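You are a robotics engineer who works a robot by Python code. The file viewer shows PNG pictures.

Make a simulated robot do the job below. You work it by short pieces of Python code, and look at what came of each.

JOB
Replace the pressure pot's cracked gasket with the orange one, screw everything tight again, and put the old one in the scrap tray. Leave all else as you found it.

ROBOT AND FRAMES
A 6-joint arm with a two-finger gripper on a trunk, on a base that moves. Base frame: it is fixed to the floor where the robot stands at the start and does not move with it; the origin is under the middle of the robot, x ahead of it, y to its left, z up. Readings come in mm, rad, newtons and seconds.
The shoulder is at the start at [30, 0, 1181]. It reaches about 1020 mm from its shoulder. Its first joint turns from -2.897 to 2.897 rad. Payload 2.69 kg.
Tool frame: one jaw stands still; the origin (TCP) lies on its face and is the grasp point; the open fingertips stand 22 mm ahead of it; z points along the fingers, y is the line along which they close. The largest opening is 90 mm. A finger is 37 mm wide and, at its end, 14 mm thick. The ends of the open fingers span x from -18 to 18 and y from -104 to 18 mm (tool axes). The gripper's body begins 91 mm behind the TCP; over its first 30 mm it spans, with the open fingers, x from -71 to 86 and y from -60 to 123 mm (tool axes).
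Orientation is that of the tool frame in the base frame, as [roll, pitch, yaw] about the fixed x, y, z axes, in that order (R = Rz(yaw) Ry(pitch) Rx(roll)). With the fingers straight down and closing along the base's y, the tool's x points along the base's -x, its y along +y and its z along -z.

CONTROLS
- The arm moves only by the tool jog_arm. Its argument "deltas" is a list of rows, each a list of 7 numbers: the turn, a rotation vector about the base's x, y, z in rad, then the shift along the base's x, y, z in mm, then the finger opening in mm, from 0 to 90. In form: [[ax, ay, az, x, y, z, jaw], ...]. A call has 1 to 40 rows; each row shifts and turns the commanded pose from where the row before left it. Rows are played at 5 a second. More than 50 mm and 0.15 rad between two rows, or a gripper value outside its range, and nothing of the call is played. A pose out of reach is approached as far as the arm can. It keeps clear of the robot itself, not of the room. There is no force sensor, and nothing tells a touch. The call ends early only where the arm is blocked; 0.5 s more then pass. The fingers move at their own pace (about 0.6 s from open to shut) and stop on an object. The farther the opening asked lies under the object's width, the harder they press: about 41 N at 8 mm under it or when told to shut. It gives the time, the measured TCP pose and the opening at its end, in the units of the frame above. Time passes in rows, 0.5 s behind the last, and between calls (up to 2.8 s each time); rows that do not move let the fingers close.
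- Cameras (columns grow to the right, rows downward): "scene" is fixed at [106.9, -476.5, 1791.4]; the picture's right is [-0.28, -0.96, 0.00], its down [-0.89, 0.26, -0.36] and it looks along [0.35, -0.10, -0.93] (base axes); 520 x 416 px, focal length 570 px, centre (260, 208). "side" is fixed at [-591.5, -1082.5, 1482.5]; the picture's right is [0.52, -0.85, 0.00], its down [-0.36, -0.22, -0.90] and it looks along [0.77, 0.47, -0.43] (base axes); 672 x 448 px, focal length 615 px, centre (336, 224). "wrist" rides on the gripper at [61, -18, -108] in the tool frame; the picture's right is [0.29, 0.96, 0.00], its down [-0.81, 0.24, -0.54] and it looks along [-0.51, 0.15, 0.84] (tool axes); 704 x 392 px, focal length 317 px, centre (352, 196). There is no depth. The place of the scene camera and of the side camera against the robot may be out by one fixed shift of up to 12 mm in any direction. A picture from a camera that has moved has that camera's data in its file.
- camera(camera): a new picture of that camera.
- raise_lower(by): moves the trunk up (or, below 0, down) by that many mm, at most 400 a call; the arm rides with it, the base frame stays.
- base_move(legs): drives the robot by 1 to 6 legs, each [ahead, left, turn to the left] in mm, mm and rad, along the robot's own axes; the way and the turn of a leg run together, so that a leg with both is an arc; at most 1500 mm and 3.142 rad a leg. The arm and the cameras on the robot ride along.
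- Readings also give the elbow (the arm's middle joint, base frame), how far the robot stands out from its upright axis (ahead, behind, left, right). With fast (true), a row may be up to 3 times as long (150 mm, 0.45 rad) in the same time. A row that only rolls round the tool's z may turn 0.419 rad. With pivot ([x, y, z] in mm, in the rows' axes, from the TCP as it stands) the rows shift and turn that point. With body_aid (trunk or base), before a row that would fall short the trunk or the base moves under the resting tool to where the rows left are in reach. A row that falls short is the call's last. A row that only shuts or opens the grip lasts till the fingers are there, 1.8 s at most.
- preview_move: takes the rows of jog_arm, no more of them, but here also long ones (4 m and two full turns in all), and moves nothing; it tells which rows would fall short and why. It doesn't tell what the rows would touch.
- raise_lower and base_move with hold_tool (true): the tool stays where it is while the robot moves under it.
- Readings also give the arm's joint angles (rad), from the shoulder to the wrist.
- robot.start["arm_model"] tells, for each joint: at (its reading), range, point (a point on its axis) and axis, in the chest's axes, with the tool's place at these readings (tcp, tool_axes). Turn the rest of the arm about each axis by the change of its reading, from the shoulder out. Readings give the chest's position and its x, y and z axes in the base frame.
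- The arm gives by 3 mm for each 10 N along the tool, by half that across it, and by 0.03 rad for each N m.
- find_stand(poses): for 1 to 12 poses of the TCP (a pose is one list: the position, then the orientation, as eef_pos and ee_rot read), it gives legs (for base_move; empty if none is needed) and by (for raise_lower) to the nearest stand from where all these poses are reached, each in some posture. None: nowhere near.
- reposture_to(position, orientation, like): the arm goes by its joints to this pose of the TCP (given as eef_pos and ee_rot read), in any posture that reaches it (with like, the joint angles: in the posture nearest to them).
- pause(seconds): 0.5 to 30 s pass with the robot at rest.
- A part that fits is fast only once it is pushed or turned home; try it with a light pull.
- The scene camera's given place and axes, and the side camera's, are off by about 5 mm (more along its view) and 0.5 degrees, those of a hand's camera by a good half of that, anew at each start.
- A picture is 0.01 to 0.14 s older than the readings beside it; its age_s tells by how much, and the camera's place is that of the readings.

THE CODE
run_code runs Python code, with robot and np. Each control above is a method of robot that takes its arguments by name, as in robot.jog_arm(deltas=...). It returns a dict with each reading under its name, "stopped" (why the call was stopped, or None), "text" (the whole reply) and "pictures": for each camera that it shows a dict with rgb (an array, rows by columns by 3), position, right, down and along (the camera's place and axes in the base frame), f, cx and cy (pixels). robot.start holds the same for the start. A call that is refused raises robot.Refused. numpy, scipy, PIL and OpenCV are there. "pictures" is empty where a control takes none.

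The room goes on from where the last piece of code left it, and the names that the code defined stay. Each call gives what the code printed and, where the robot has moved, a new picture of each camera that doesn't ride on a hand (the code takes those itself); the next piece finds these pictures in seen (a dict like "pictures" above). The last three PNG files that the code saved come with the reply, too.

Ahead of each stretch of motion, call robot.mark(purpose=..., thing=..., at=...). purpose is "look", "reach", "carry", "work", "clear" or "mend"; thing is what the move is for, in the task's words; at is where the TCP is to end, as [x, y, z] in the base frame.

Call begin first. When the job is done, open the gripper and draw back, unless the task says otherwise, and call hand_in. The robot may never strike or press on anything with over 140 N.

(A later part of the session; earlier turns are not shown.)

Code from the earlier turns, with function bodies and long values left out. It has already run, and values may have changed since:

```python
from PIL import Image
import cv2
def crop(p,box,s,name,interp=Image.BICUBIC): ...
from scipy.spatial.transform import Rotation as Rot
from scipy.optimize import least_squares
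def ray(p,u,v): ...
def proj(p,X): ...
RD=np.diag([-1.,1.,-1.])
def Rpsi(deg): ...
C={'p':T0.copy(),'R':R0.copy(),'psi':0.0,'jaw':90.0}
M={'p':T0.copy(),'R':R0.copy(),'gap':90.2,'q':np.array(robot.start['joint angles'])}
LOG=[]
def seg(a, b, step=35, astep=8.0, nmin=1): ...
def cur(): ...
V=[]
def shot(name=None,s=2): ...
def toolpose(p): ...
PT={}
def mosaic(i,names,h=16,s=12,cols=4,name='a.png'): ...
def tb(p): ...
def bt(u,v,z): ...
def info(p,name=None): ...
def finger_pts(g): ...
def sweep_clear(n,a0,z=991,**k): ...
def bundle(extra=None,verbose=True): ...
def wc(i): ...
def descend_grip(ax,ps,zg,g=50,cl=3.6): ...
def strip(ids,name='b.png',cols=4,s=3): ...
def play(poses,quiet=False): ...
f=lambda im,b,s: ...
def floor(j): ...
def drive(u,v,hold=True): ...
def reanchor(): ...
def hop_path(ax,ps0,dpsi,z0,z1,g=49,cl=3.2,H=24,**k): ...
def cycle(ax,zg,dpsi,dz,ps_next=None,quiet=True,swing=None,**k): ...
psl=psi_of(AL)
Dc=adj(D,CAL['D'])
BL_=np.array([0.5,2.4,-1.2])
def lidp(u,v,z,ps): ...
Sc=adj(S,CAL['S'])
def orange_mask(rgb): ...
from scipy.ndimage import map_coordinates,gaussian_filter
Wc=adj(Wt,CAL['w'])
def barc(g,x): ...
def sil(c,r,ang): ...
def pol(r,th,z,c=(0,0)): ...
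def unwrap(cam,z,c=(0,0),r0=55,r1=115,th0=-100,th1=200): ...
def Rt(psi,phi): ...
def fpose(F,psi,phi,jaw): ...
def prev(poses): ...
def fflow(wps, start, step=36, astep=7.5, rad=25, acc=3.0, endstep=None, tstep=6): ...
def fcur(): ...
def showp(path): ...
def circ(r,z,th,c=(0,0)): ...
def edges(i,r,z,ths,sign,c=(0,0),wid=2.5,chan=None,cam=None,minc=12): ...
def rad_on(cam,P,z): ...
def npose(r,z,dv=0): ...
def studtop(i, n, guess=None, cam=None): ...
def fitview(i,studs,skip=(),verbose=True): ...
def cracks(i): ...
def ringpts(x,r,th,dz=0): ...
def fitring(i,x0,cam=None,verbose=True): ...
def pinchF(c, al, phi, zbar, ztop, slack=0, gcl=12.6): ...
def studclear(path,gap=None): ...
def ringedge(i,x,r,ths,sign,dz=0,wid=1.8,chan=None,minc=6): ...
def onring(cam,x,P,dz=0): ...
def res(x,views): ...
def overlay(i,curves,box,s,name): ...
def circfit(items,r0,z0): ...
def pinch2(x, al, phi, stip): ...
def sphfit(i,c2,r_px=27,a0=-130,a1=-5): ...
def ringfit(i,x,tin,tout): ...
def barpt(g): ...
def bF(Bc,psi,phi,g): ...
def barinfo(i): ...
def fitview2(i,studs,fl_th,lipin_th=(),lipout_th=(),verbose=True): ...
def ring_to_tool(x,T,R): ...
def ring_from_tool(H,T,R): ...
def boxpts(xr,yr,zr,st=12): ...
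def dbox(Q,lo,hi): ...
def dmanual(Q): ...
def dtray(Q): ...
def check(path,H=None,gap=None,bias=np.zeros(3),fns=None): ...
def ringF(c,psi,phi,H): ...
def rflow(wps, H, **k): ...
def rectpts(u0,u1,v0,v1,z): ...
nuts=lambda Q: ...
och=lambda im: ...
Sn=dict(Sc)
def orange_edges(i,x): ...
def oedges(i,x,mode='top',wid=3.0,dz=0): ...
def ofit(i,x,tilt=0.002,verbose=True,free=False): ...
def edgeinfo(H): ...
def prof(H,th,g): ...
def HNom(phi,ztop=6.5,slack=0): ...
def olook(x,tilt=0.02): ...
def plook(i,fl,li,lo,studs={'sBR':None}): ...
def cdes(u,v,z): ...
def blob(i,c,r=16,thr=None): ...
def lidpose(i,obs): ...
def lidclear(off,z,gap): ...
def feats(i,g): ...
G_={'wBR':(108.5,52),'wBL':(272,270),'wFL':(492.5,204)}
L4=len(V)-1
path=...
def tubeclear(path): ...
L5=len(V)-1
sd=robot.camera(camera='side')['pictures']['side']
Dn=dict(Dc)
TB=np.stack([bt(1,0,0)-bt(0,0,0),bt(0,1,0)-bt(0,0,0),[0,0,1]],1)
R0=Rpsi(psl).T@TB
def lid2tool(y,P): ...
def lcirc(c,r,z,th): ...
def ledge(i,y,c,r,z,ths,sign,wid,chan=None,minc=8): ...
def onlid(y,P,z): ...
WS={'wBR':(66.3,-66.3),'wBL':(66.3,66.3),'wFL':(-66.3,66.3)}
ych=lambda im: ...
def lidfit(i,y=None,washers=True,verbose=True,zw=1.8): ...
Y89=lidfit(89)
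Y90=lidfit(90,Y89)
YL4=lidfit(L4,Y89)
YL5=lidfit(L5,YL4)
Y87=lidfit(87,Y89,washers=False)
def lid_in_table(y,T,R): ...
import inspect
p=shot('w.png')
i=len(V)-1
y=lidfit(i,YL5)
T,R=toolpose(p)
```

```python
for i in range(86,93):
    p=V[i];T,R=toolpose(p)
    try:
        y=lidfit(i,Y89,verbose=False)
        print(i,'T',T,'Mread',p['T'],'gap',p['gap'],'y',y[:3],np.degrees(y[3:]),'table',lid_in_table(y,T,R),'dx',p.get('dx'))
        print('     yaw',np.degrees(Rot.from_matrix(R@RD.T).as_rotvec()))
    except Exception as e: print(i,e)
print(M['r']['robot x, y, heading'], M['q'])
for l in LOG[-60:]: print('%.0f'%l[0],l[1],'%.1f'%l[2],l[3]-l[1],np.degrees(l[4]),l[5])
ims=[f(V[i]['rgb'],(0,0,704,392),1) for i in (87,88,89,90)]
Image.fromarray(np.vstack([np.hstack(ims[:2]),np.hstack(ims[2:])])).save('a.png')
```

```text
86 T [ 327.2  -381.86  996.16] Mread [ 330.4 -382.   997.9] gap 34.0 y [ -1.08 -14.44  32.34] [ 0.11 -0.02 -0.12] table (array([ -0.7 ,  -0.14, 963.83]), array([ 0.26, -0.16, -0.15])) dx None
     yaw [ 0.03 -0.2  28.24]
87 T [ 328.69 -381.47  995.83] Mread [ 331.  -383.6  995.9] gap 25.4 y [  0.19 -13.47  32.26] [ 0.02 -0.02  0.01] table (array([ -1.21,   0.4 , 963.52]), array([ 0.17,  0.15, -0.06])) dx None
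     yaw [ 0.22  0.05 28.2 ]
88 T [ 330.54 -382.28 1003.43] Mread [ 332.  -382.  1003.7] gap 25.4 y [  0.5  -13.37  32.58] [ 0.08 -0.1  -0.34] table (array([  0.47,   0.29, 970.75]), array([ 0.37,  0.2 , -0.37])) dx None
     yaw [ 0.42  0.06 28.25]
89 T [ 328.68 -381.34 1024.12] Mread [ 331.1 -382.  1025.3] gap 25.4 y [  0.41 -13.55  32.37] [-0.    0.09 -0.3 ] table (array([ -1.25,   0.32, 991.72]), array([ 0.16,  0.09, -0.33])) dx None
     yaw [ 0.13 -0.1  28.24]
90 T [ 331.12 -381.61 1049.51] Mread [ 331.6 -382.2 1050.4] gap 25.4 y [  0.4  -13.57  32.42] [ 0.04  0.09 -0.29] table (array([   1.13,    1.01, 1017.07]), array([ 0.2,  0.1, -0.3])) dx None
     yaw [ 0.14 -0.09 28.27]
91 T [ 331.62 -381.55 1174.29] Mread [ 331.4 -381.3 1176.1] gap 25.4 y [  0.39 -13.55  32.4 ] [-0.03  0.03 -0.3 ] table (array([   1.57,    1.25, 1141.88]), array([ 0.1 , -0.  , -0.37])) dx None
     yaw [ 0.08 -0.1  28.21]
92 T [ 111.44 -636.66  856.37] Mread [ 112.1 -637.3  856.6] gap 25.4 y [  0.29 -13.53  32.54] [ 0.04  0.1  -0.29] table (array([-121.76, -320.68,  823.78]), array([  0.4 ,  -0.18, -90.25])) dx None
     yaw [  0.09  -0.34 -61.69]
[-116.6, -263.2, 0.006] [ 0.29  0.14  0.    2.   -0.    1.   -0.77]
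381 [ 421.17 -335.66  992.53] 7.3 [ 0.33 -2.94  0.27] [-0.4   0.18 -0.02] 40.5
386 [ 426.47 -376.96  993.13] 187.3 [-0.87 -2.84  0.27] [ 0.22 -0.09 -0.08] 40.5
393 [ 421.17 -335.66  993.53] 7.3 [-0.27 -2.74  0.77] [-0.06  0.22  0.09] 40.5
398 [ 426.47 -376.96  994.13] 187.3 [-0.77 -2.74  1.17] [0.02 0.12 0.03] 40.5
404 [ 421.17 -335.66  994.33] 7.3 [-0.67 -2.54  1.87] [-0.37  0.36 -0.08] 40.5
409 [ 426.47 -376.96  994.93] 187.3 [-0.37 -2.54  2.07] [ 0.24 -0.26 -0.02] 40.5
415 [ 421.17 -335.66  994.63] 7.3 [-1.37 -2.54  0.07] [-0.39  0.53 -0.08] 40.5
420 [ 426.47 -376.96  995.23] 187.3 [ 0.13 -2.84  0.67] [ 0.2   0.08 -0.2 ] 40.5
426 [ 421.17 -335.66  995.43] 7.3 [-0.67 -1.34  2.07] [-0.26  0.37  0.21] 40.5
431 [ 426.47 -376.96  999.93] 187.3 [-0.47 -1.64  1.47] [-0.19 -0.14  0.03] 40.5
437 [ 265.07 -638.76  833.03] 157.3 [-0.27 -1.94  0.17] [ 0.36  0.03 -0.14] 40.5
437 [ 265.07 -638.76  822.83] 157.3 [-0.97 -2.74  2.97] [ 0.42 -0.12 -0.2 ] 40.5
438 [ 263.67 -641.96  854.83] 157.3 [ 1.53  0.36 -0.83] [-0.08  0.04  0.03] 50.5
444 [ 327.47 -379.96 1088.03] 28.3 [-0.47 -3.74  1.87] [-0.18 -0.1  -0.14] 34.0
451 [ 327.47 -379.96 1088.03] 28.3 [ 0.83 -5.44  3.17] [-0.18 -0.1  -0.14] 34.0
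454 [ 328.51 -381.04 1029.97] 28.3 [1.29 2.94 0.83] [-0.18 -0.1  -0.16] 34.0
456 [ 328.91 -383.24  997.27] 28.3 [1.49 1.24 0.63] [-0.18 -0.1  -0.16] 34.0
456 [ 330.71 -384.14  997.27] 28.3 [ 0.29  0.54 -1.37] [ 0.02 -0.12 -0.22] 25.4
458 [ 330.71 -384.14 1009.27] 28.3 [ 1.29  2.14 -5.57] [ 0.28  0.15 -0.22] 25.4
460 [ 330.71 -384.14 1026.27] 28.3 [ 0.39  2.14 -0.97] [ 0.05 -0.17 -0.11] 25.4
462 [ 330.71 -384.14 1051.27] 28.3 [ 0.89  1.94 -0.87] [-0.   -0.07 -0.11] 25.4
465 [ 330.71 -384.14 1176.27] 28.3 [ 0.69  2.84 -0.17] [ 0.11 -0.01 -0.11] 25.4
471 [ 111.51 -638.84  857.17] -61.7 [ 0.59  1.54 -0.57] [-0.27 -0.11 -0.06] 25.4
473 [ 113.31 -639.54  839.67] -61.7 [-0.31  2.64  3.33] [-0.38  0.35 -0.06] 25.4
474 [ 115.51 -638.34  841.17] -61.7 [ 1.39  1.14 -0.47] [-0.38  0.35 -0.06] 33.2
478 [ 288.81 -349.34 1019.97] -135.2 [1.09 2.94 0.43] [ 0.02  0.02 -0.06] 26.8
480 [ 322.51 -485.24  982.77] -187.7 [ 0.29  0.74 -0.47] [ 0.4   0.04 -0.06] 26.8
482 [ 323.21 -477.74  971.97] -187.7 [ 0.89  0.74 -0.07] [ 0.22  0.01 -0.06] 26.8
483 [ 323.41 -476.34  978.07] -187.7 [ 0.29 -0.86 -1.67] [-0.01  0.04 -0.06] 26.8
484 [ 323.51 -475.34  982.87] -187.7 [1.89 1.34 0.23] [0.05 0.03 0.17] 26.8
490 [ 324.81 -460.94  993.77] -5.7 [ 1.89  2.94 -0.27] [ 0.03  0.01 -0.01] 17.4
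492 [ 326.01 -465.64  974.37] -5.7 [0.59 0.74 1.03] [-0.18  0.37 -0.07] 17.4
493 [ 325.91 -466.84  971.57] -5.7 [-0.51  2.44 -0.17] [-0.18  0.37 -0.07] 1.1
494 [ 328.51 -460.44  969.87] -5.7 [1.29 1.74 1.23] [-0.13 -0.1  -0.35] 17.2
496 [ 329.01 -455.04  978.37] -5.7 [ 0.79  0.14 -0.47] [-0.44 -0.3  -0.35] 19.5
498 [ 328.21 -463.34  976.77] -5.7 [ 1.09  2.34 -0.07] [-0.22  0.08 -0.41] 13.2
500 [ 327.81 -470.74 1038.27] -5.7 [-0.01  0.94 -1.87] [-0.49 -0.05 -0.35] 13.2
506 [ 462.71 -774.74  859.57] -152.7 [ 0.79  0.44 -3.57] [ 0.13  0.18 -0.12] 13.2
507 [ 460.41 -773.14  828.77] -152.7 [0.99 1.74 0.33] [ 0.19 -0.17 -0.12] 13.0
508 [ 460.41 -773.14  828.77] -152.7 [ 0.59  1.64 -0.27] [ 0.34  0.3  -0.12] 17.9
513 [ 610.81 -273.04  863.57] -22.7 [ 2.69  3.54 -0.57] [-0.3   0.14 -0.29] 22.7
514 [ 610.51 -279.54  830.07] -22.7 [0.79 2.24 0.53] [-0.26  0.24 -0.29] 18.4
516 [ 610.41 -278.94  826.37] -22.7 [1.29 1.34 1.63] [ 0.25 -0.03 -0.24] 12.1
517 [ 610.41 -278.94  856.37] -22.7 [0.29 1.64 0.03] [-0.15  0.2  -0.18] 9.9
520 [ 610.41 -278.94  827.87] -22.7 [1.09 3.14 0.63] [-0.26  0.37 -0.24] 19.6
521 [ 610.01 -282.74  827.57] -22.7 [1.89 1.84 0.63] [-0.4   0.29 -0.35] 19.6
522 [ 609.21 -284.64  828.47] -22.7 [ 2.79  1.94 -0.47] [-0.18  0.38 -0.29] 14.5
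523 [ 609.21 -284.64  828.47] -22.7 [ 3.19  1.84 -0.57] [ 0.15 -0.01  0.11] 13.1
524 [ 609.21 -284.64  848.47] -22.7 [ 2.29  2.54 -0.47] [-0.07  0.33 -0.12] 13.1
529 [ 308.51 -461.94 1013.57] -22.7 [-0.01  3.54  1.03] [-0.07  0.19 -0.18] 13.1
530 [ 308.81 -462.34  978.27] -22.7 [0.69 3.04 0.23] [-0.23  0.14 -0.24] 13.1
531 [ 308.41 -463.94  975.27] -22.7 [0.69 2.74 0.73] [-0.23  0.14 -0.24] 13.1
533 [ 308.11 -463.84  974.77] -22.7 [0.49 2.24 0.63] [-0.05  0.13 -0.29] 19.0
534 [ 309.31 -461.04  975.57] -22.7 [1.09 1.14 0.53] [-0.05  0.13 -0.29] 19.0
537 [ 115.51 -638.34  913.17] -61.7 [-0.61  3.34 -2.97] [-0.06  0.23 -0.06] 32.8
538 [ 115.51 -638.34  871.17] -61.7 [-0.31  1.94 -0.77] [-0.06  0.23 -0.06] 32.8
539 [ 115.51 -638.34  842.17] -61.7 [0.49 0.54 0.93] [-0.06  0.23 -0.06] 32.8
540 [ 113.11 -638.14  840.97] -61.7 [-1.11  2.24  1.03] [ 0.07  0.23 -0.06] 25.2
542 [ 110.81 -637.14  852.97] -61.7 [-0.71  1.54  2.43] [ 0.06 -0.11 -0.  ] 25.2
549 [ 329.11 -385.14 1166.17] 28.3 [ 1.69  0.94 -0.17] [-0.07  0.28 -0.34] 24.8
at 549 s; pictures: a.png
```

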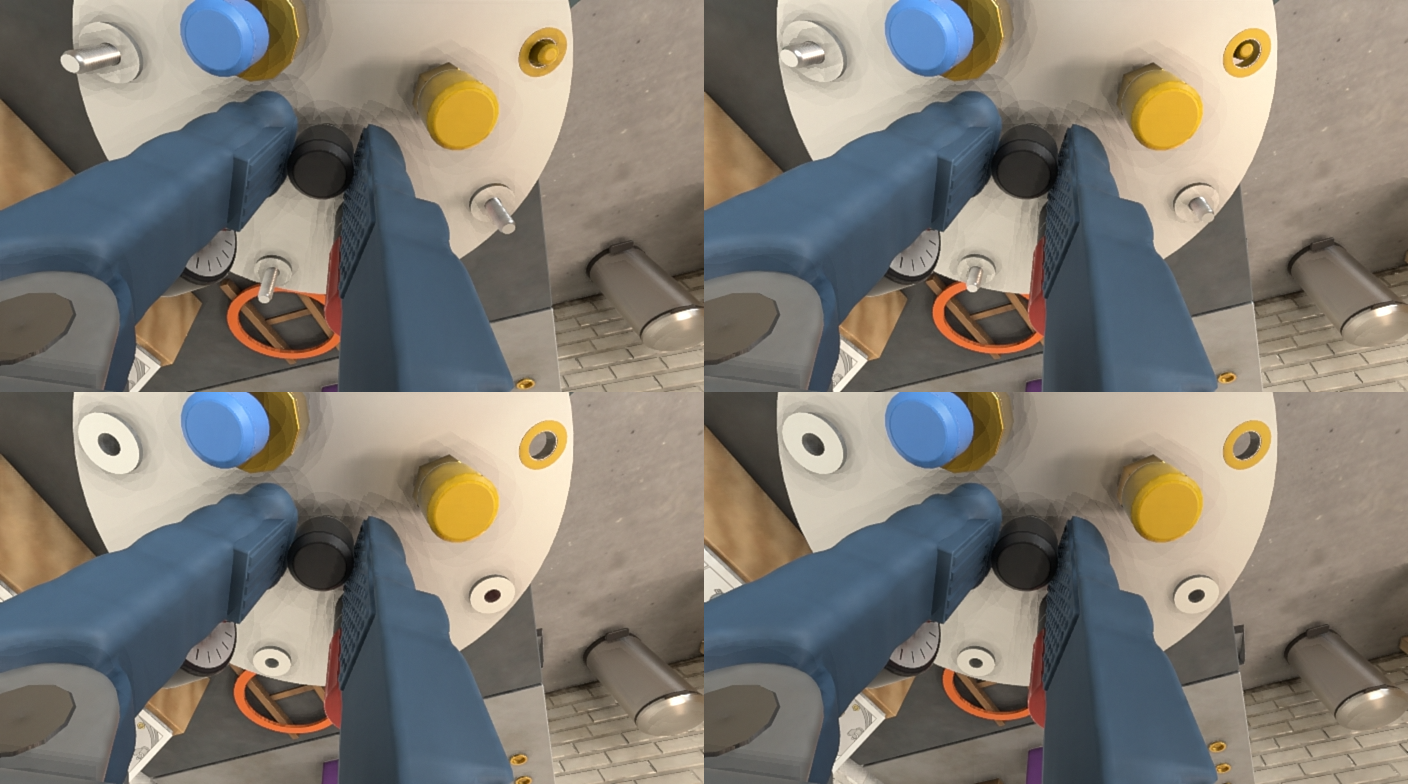

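```python
y=lidfit(len(V)-1,YL5,verbose=False)
ref=np.radians([0.17,0.12,-0.2])
Rg=TB@Rot.from_rotvec(ref).as_matrix()@Rot.from_rotvec(y[3:6]).as_matrix().T@R0.T
rv=np.degrees(Rot.from_matrix(Rg@RD.T).as_rotvec());print(rv)
Rg=Rot.from_rotvec(np.radians([0,0,0.1])).as_matrix()@Rg
psg=np.degrees(Rot.from_matrix(Rg@RD.T).as_rotvec()[2])
pc0=bt(0,0,0)
print('centre when lifted', (np.array([330.71,-384.14,1026.27])+Rpsi(28.27)@Y89[:3]), pc0)
cen=np.array([330.71,-384.14,1026.27])+Rpsi(28.27)@Y89[:3]
tgt=cen-Rg@y[:3];print(tgt,psg)
tgt[2]=1036
Ra=C['R'].copy();dR=Rot.from_matrix(Rg@Ra.T).as_rotvec()
pp=seg(cur(),(tgt,psg,12),step=20)
path=[(q[0],q[1],12,Rot.from_rotvec(dR*min(1,(k+1)/4)).as_matrix()@Ra) for k,q in enumerate(pp)]
print(len(path))
robot.mark(purpose='carry',thing='lid',at=[float(tgt[0]),float(tgt[1]),996.0])
r=play(path)
p=shot('w.png');i=len(V)-1;y=lidfit(i,y);T,R=toolpose(p);print(T,T-C['p'],lid_in_table(y,T,R),lid_in_table(y,M['p'],M['R']))
```

```text
[ 0.05  0.53 29.25]
centre when lifted [ 336.77 -396.26  993.9 ] [ 335.79 -394.16    0.  ]
[ 329.48 -385.09 1025.74] 29.354302277622807
9
t551.1 pos [ 331.4 -382.5 1034.3] psi 29.4 err [ 1.89  2.54 -1.67] rot err(deg) [ 0.09 -0.2  -0.11] gap 24.8 q1 0.28 q7 -0.78 
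131 lid in tool [ -1.18 -13.42  31.81] rot [ 0.49 -0.3  -1.19] radii [  4.19   9.27 108.72] {'wBR': 30, 'wBL': 30, 'wFL': 30, 'pin': 30, 'rim': 46} med 0.41
    wBR [ 0.35 -0.13  4.24]    wBL [-0.   -0.15  4.17]    wFL [ 0.15 -0.35  4.16]    pin [-0.05  0.03  9.27]
[ 329.29 -382.18 1033.38] [-0.22  2.86 -2.59] (array([   0.53,    1.16, 1001.53]), array([0.34, 0.03, 0.04])) (array([   2.58,    1.64, 1002.45]), array([ 0.35,  0.  , -0.21]))
at 551 s; pictures: scene, side, w.png
```

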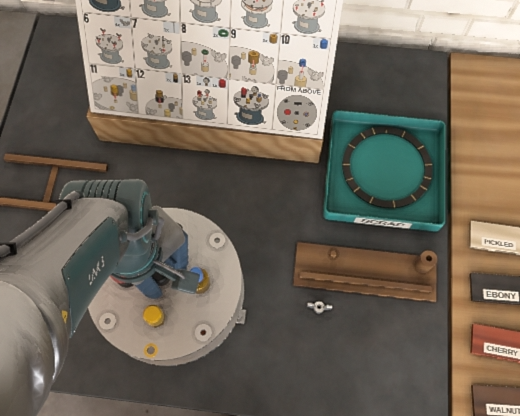

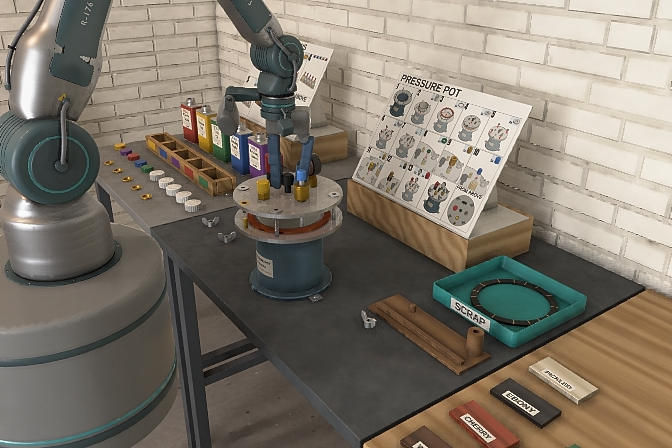

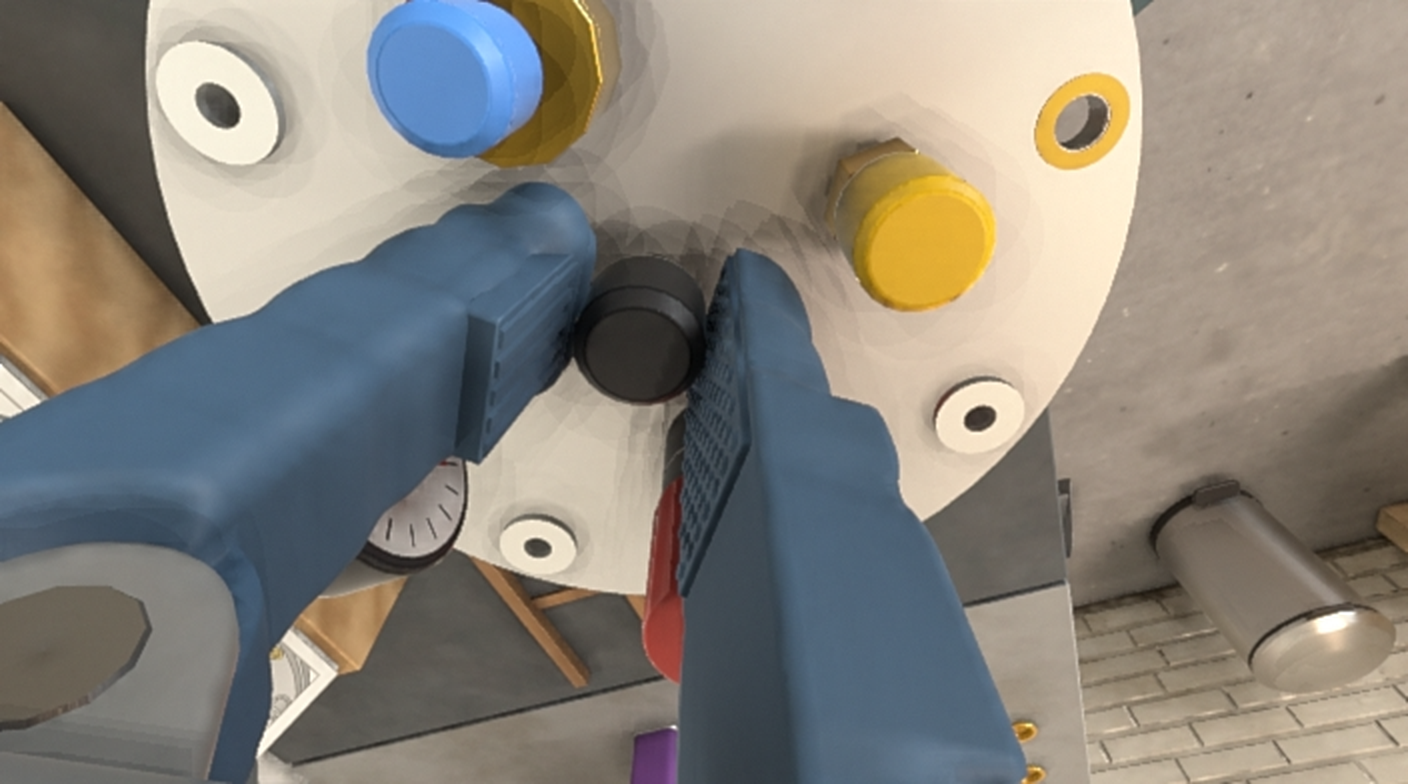

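```python
names=[k for k,v in globals().items() if isinstance(v,dict) and ('scene' in v or 'rgb' in v)]
print(names)
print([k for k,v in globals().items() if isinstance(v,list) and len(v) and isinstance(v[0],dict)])
print({k:Sc[k] for k in Sc if k!='rgb'})
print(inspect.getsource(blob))
S1=seen['scene']['rgb'].copy();D1=seen['side']['rgb'].copy()
Image.fromarray(f(D1,(222,160,352,270),9)).save('a.png')
Image.fromarray(f(S1,(80,195,260,375),6)).save('b.png')
```

```text
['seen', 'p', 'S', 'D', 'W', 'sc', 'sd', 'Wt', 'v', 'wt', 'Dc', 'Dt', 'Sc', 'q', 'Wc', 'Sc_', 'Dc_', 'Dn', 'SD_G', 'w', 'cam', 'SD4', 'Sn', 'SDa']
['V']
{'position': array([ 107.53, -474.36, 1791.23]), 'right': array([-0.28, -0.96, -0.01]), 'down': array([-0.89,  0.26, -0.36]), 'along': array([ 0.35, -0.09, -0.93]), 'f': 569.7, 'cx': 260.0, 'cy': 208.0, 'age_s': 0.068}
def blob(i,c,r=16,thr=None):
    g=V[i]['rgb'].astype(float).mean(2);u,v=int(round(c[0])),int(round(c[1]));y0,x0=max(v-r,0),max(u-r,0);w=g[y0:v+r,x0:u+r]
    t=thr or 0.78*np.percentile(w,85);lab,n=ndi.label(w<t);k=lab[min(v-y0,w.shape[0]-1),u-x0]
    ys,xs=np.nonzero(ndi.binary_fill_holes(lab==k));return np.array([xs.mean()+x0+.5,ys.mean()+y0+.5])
at 551 s; pictures: a.png, b.png
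```

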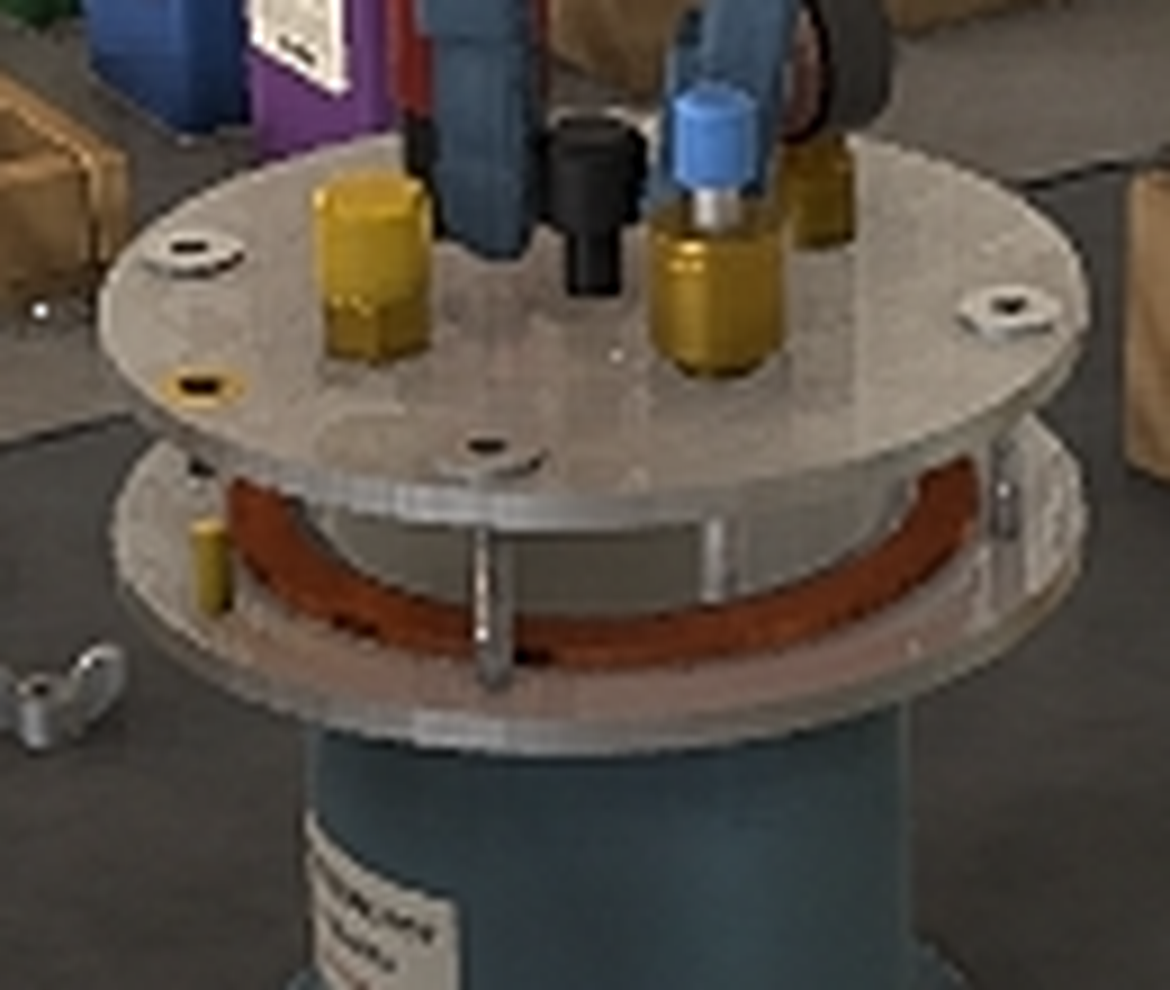

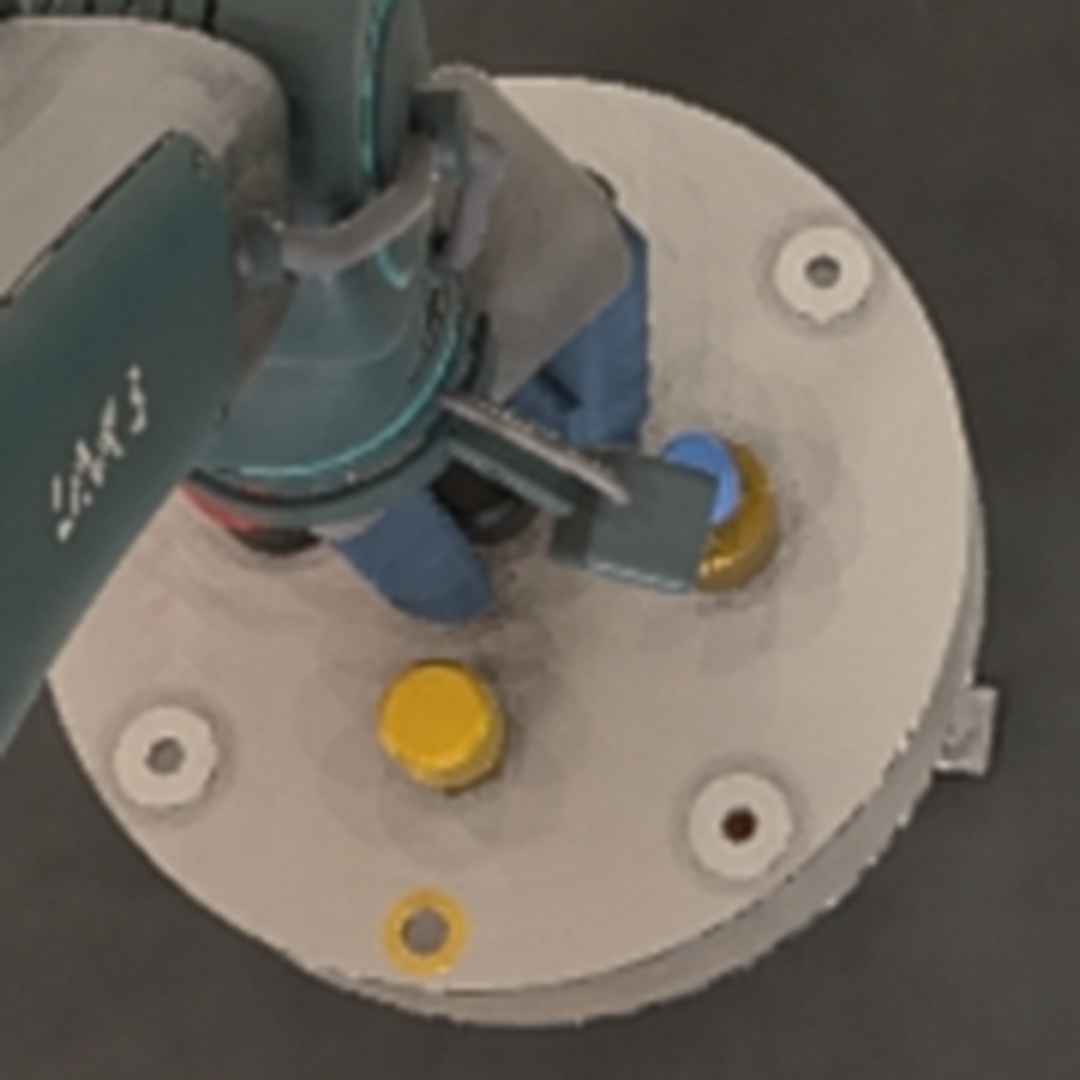

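```python
def avgcam(n,k=6):
    return np.mean([robot.camera(camera=n)['pictures'][n]['rgb'].astype(float) for _ in range(k)],0)
Sa=avgcam('scene');Da=avgcam('side')
def ringfit(im,cam,c,z,r,sign,wid=2.5,chan=None,ths=np.arange(0,360,10),minc=3):
    g=im.mean(2) if chan is None else chan(im);c=np.array(c,float)
    for it in range(3):
        Q=[]
        for t in np.radians(ths):
            rr=np.linspace(r-wid,r+wid,60);P=np.stack([bt(c[0]+x*np.cos(t),c[1]+x*np.sin(t),z) for x in rr]);q=proj(cam,P)
            d=np.gradient(gaussian_filter(map_coordinates(g,[q[:,1]-.5,q[:,0]-.5],order=3),3))*sign*30/wid;k=np.argmax(d)
            if 3<k<56 and d[k]>minc: Q.append(c+rr[k]*np.array([np.cos(t),np.sin(t)]))
        Q=np.array(Q);s=least_squares(lambda x:np.linalg.norm(Q-x[:2],axis=1)-x[2],[*c,r],loss='soft_l1',f_scale=0.2);c=s.x[:2]
    return s.x,len(Q),np.median(np.abs(s.fun))
ST={'FR':(-66.3,-66.3),'FL':(-66.3,66.3),'BR':(66.3,-66.3),'BL':(66.3,66.3)}
ych_=lambda im:im[...,0]-im[...,2]
zl=1001.8
for n in('FR','FL','BR'):
    a=ringfit(Sa,Sc,ST[n],zl+1.8,4.2,1);b=ringfit(Sa,Sc,ST[n],zl+1.8,11.5,-1)
    print(n,a[0][:2]-ST[n],a[0][2],a[1:],b[0][:2]-ST[n],b[0][2],b[1:])
print('pin',ringfit(Sa,Sc,(-97,0),zl,9.3,-1,chan=ych_))
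print([ (k,list(globals()[k].keys())) for k in ('SD_G','SD4','SDa')])
for k in ('SD_G','SD4','SDa'):
    Image.fromarray(f(globals()[k]['scene']['rgb'] if isinstance(globals()[k]['scene'],dict) else globals()[k]['scene'],(80,195,260,375),5)).save(k+'.png')
```

```text
FR [1.99 2.05] 3.7363675990097236 (36, np.float64(0.09314635866578724)) [2.   1.99] 11.58662824552771 (36, np.float64(0.144282498464249))
FL [2.57 3.09] 4.225651783247515 (36, np.float64(0.1490798576040815)) [2.55 3.23] 11.489811032719171 (36, np.float64(0.12088161308053902))
BR [2.79 1.77] 4.123770470963563 (36, np.float64(0.1212518351501064)) [3.   1.74] 11.486358471580912 (36, np.float64(0.13211035830999496))
pin (array([-95.74,   3.2 ,   9.38]), 36, np.float64(0.04702536812053193))
[('SD_G', ['position', 'right', 'down', 'along', 'f', 'cx', 'cy', 'age_s', 'rgb']), ('SD4', ['position', 'right', 'down', 'along', 'f', 'cx', 'cy', 'age_s', 'rgb']), ('SDa', ['position', 'right', 'down', 'along', 'f', 'cx', 'cy', 'age_s', 'rgb'])]
Traceback (most recent call last):
  File "code134", line 23, in <module>
    Image.fromarray(f(globals()[k]['scene']['rgb'] if isinstance(globals()[k]['scene'],dict) else globals()[k]['scene'],(80,195,260,375),5)).save(k+'.png')
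                                                                 ~~~~~~~~~~~~^^^^^^^^^
KeyError: 'scene'
at 551 s; pictures: none, as the robot has not moved
```

```python
S0=robot.start['pictures']['scene']['rgb'].astype(float)
print('pin',ringfit(S0,Sc,(-97,0),963.4,9.3,-1,chan=ych_))
th=np.r_[np.arange(-175,-5,3)]
for nm,im,z in(('start',S0,963.4),('now',Sa,zl)):
    print(nm,'rim',ringfit(im,Sc,(0,0),z,109.5,-1,wid=4,ths=np.r_[np.arange(-75,10,2),np.arange(125,160,2)]))
for n in('FR','FL','BR'):
    b=ringfit(S0,Sc,ST[n],965.2,11.5,-1);print(n,b[0][:2]-ST[n],b[0][2],b[1:])
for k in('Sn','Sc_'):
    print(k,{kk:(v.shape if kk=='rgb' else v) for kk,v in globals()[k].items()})
Image.fromarray(f(S0.astype(np.uint8),(80,195,260,375),6)).save('a.png')
if 'rgb' in Sn: Image.fromarray(f(Sn['rgb'].astype(np.uint8),(80,195,260,375),6)).save('b.png')
```

```text
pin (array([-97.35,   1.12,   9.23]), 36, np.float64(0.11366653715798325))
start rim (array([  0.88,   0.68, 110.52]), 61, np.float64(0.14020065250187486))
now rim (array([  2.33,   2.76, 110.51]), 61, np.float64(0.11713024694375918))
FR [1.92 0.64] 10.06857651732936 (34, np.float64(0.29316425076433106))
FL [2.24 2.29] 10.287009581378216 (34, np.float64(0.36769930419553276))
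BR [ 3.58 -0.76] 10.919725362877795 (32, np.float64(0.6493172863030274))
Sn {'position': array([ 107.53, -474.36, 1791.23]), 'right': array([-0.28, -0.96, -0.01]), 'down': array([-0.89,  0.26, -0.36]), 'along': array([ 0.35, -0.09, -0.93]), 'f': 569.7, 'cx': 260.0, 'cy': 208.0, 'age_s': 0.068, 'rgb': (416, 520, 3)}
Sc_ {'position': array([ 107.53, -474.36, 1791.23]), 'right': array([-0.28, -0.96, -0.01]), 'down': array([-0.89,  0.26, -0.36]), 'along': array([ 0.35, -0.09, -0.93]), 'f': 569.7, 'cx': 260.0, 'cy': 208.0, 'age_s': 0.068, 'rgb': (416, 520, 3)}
at 551 s; pictures: a.png, b.png
```

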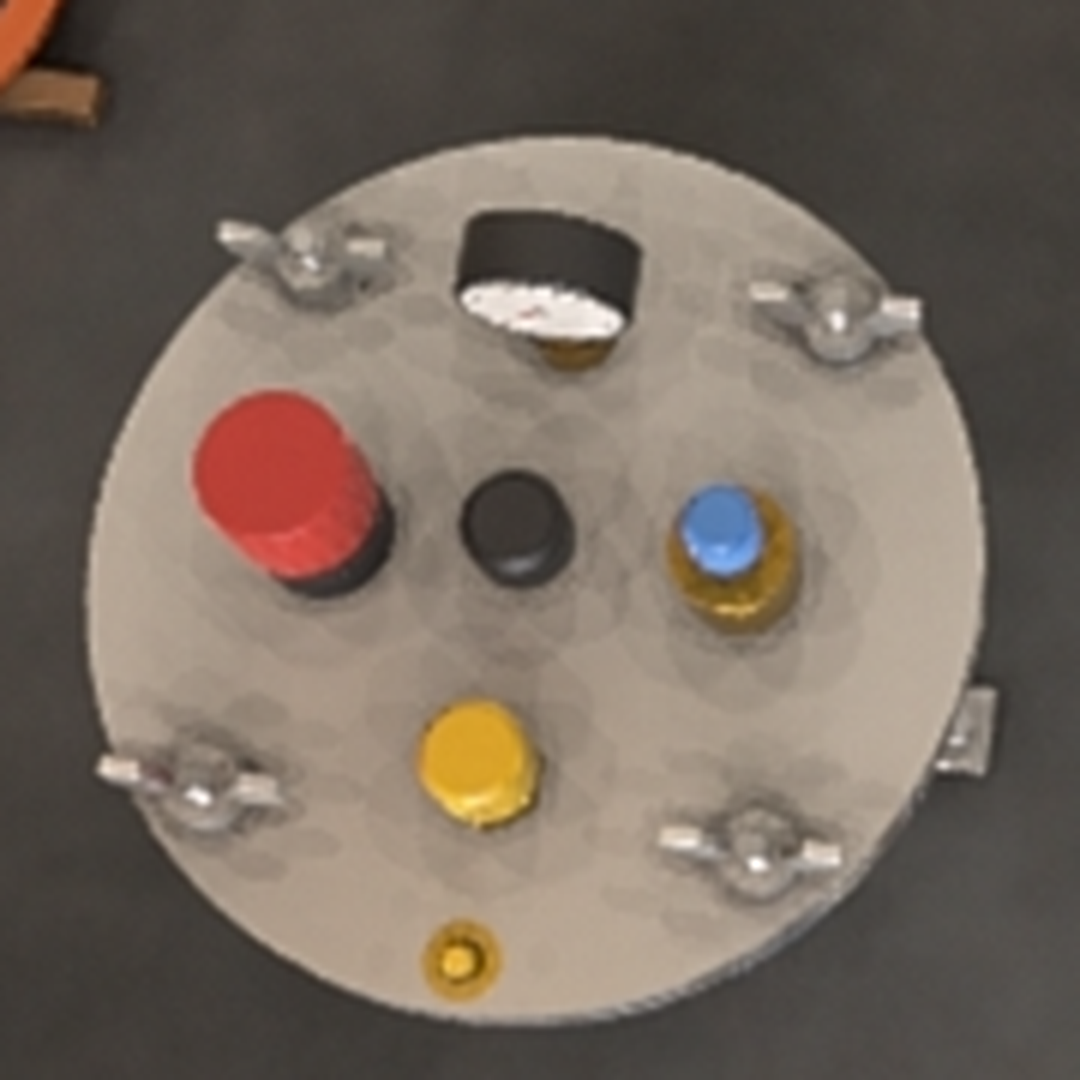

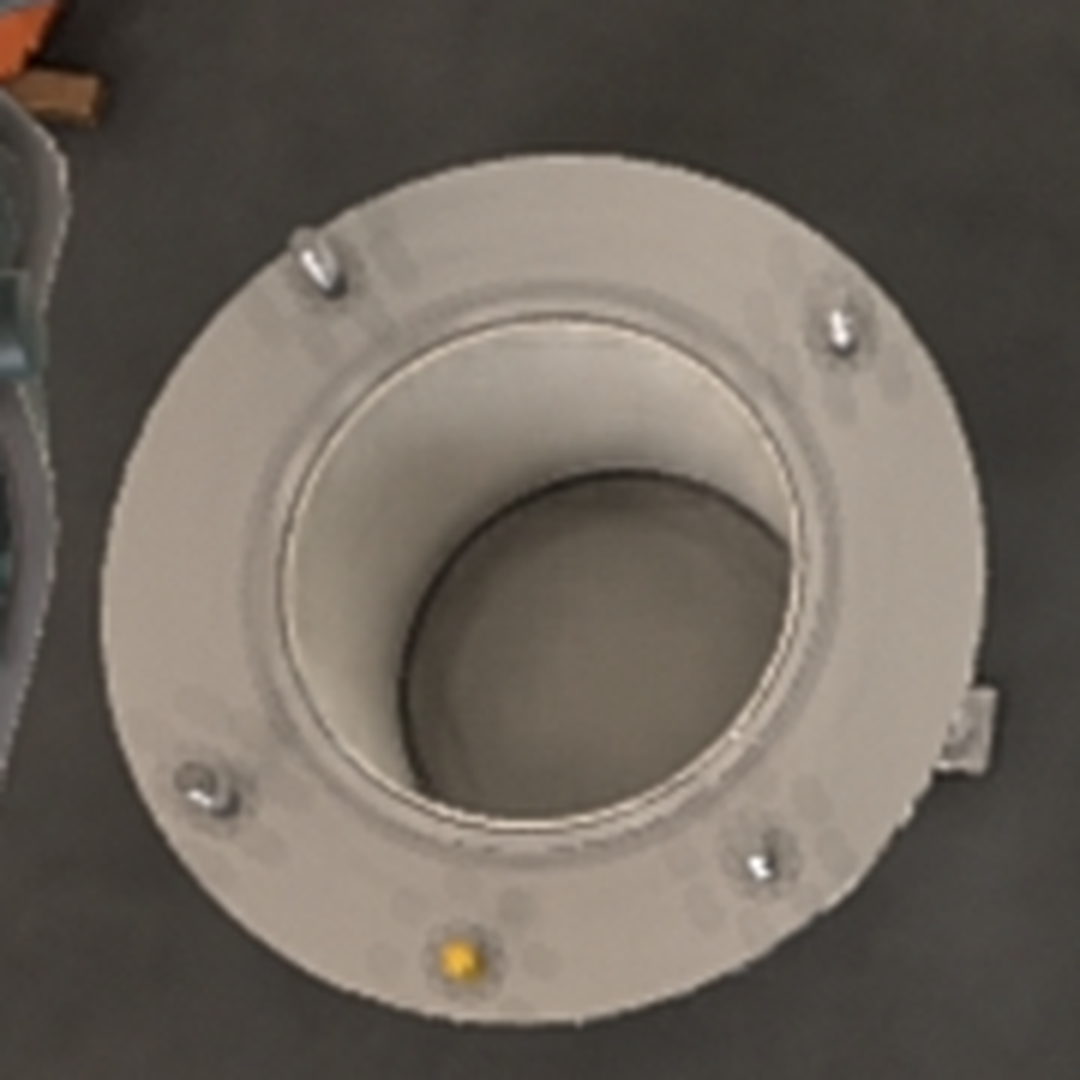

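```python
p0=C['p'].copy();Rg=C['R'].copy();psg=C['psi']
d=TB@np.array([-1.3,-1.6,0])
path=[(p0+d*a+[0,0,z],psg,12,Rg) for a,z in((0.6,-0.7),(1,-1.8),(1,-3.2),(1,-5),(1,-7.5),(1,-10),(1,-12),(1,-13))]
r=play(path)
p=shot('w.png');i=len(V)-1;y=lidfit(i,y);T,R=toolpose(p);print(T,T-C['p'],lid_in_table(y,T,R),lid_in_table(y,M['p'],M['R']))
Sa=avgcam('scene')
zl=(lid_in_table(y,T,R)[0][2]+lid_in_table(y,M['p'],M['R'])[0][2])/2
print(zl,'rim',ringfit(Sa,Sc,(0,0),zl,109.5,-1,wid=4,ths=np.r_[np.arange(-75,10,2),np.arange(125,160,2)])[0]-[0.88,0.68,0],'pin',ringfit(Sa,Sc,(-97,0),zl,9.3,-1,chan=ych_)[0]-[-97.35,1.12,0])
Image.fromarray(f(Sa.astype(np.uint8),(80,195,260,375),6)).save('b.png')
```

```text
t553.1 pos [ 328.5 -383.4 1022.3] psi 29.4 err [ 0.79  2.64 -0.67] rot err(deg) [ 0.11 -0.13 -0.11] gap 24.8 q1 0.29 q7 -0.79 
132 lid in tool [ -1.18 -13.44  31.83] rot [ 0.5  -0.23 -1.28] radii [  4.21   9.31 108.72] {'wBR': 30, 'wBL': 30, 'wFL': 30, 'pin': 30, 'rim': 46} med 0.39
    wBR [ 0.29 -0.12  4.27]    wBL [ 0.08 -0.07  4.17]    wFL [ 0.12 -0.42  4.16]    pin [-0.04  0.03  9.31]
[ 327.29 -383.81 1020.51] [-0.42  2.23 -2.46] (array([ -0.72,  -1.11, 988.61]), array([ 0.41,  0.17, -0.16])) (array([  0.23,  -0.32, 990.41]), array([ 0.35,  0.15, -0.29]))
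989.5137727985134 rim [ -1.18  -1.08 110.42] pin [-0.98 -0.82  9.35]
at 553 s; pictures: scene, side, w.png, b.png
```

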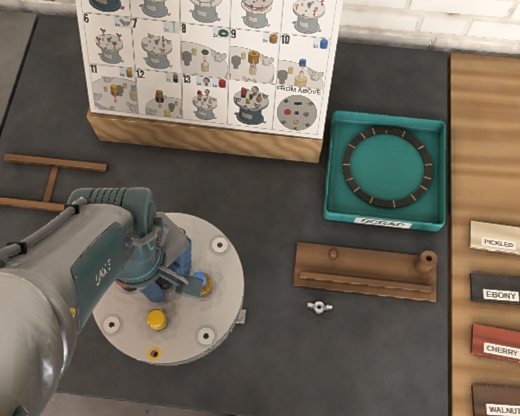

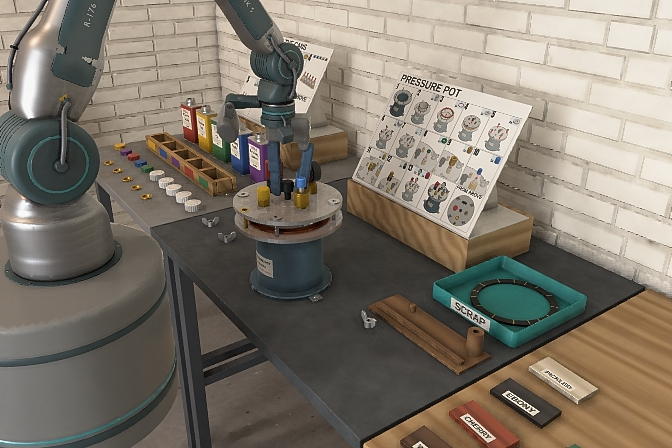

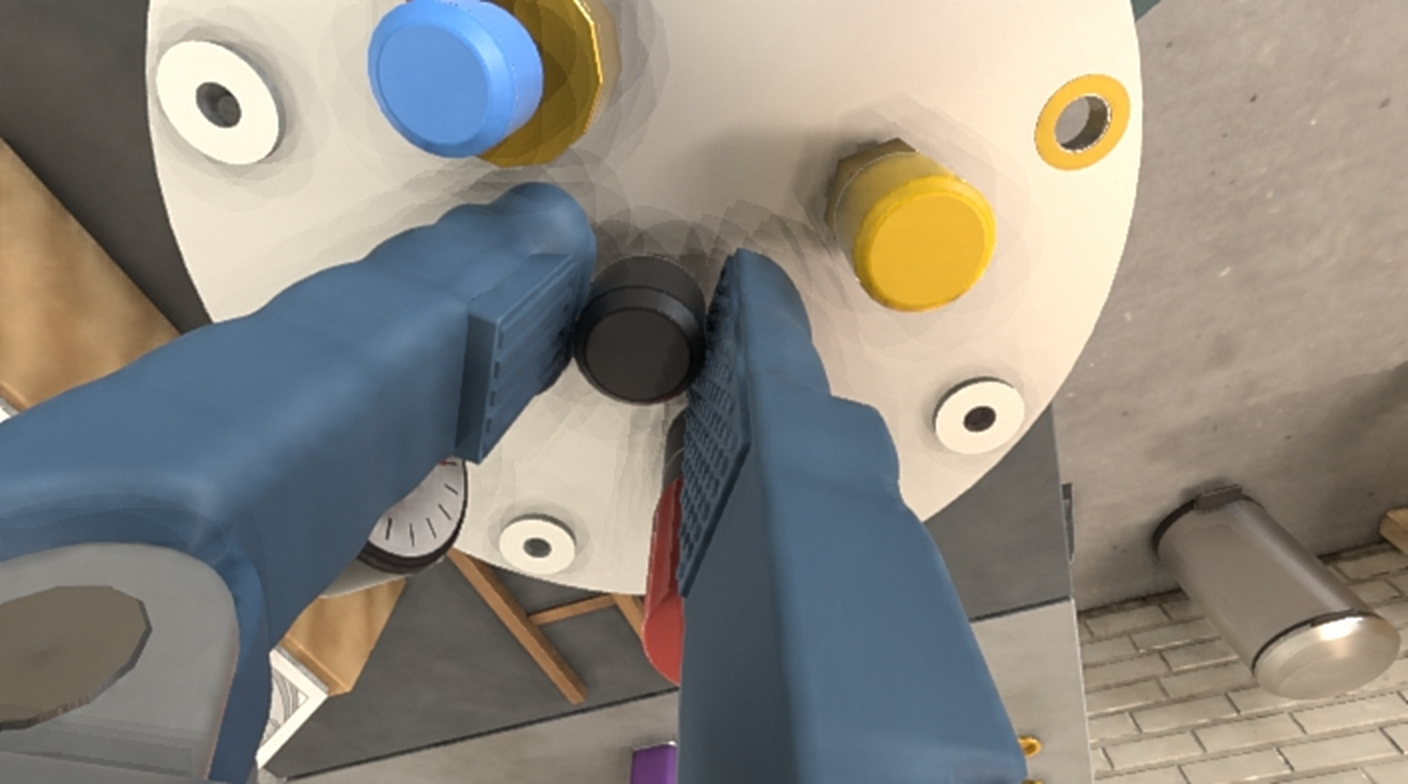

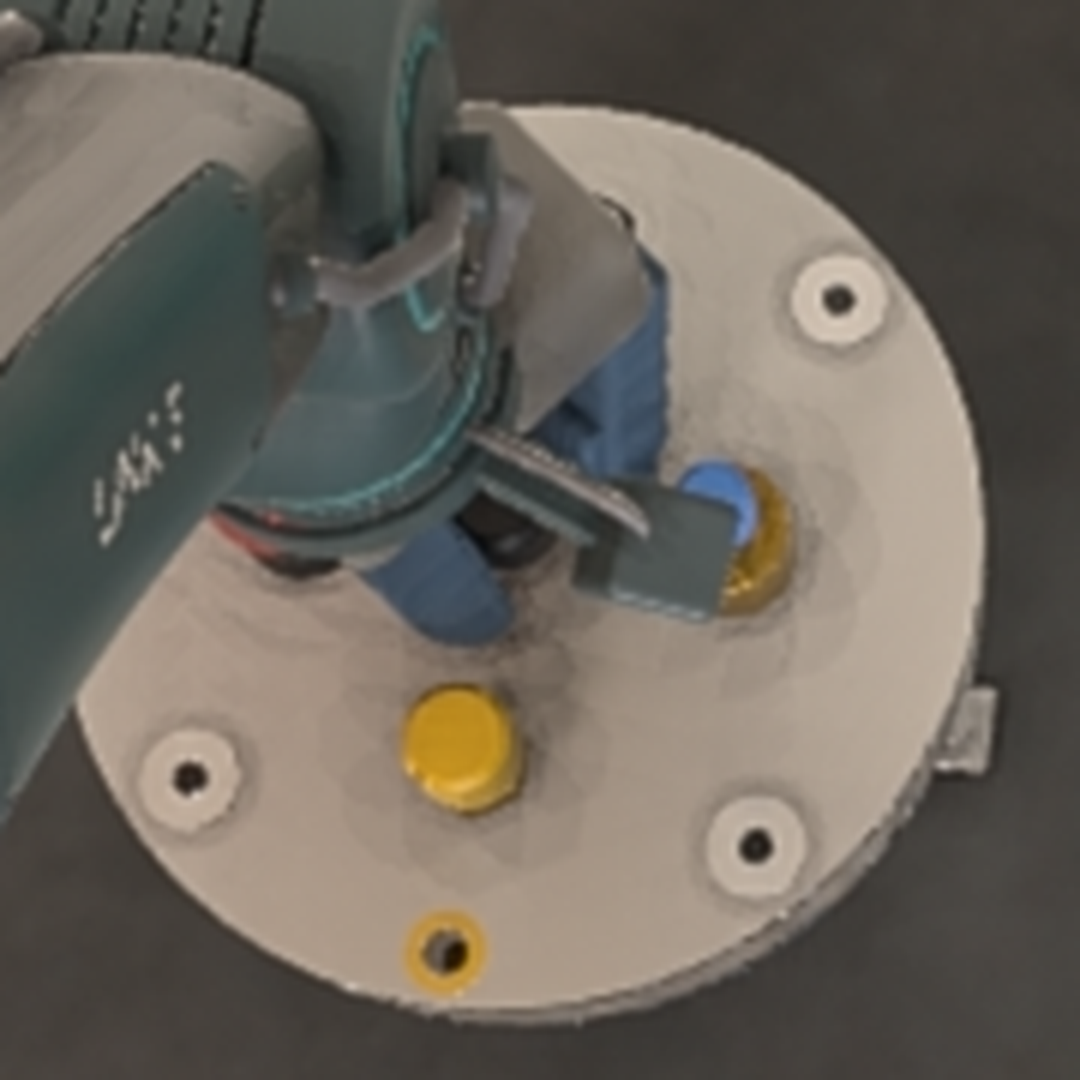

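```python
def avgw(k=6):
    return np.mean([robot.camera(camera='wrist')['pictures']['wrist']['rgb'].astype(float) for _ in range(k)],0)
Wa=avgw()
tiles=[]
for n,c in WS.items():
    q=proj(Wc,lid2tool(y,[[c[0],c[1],1.8]]))[0];b=(int(q[0])-16,int(q[1])-16,int(q[0])+16,int(q[1])+16)
    im=np.ascontiguousarray(f(np.clip((Wa/110)**0.8*255,0,255).astype(np.uint8),b,15))
    for dz,col in((-3.0,(255,0,0)),):
        for pp in (proj(Wc,lid2tool(y,lcirc(c,3,dz,np.arange(0,360,15))))-b[:2])*15: cv2.circle(im,(int(pp[0]),int(pp[1])),2,col,-1)
    tiles.append(im)
Image.fromarray(np.hstack(tiles)).save('a.png')
for n in('FR','FL','BR'):
    a=ringfit(Sa,Sc,ST[n],zl+1.8,4.2,1);b=ringfit(Sa,Sc,ST[n],zl+1.8,11.5,-1)
    print(n,a[0][:2]-ST[n],a[0][2],b[0][:2]-ST[n],b[0][2])
```

```text
FR [-0.6  -0.96] 3.8609692770539943 [-0.56 -0.92] 11.492768659694436
FL [ 0.1 -0. ] 3.8022009730262756 [-0.    0.23] 11.469631957358674
BR [-0.06 -1.45] 3.78402677677359 [ 0.17 -1.61] 11.444702365883115
at 553 s; pictures: a.png
```

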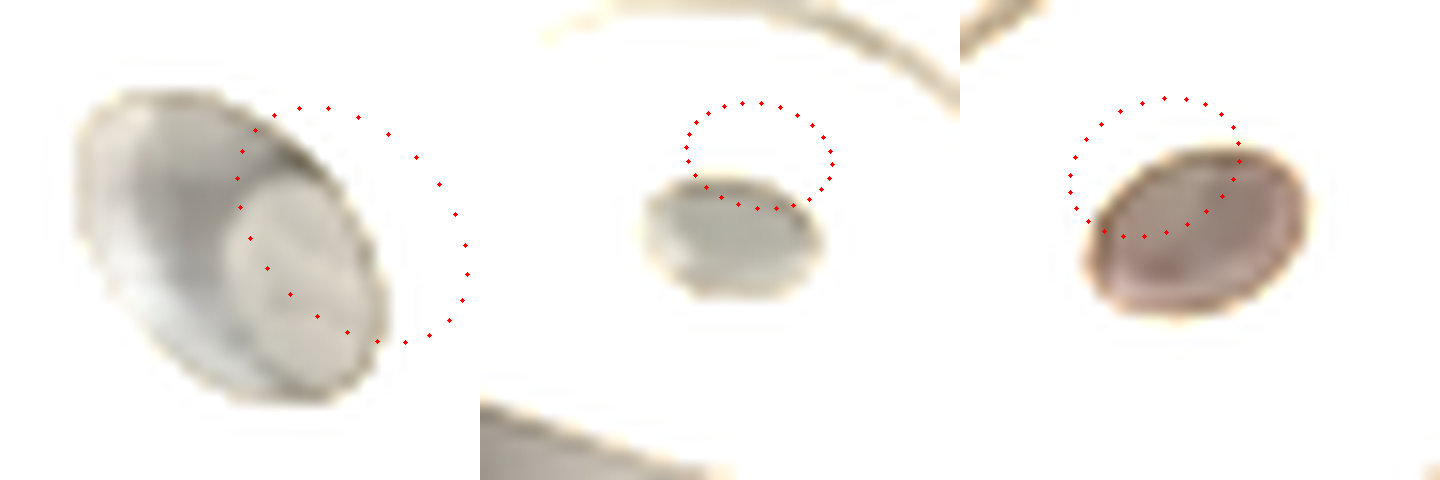

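```python
c=WS['wBR'];q=proj(Wc,lid2tool(y,[[c[0],c[1],1.8]]))[0];b=np.array([int(q[0])-16,int(q[1])-16])
E=np.array([[290,172],[255,185],[232,215],[222,255],[232,300],[252,340],[285,375]])/15+b
for dz in(-1.5,-2.2,-3,-4):
    Q=onlid(y,E,dz)-c
    s=least_squares(lambda x:np.linalg.norm(Q-x,axis=1)-3,[-1,1]);print(dz,s.x,np.abs(s.fun).max())
# the same scene-camera measure on the bare studs
g=Sn['rgb'].astype(float)
print(ringfit(g,Sc,(0,0),949.4,109.5,-1,wid=4,ths=np.r_[np.arange(-75,10,2),np.arange(125,160,2)]))
for n in ST: print(n,tb(PT['s'+n]))
tiles=[]
for n in ('FR','FL','BR'):
    q=proj(Sc,PT['s'+n]);bb=(int(q[0])-12,int(q[1])-12,int(q[0])+12,int(q[1])+12)
    col=[]
    for im in (g,Sa):
        t=np.ascontiguousarray(f(im.astype(np.uint8),bb,18))
        for pp in (proj(Sc,PT['s'+n]+lcirc((0,0),4,0,np.arange(0,360,20)))-bb[:2])*18: cv2.circle(t,(int(pp[0]),int(pp[1])),2,(255,0,0),-1)
        col.append(t)
    tiles.append(np.vstack(col))
Image.fromarray(np.hstack(tiles)).save('a.png')
```

```text
-1.5 [0.65 1.42] 0.11056131863094176
-2.2 [1.15 1.32] 0.11833952578087548
-3 [1.72 1.21] 0.12733773712232743
-4 [2.43 1.08] 0.13874802562924282
(array([  1.03,   0.84, 110.59]), 61, np.float64(0.0749517555957766))
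FR [-66.63 -66.4  986.25]
FL [-66.39  66.59 986.31]
BR [ 66.39 -66.6  986.28]
BL [ 66.62  66.41 986.26]
at 553 s; pictures: a.png
```

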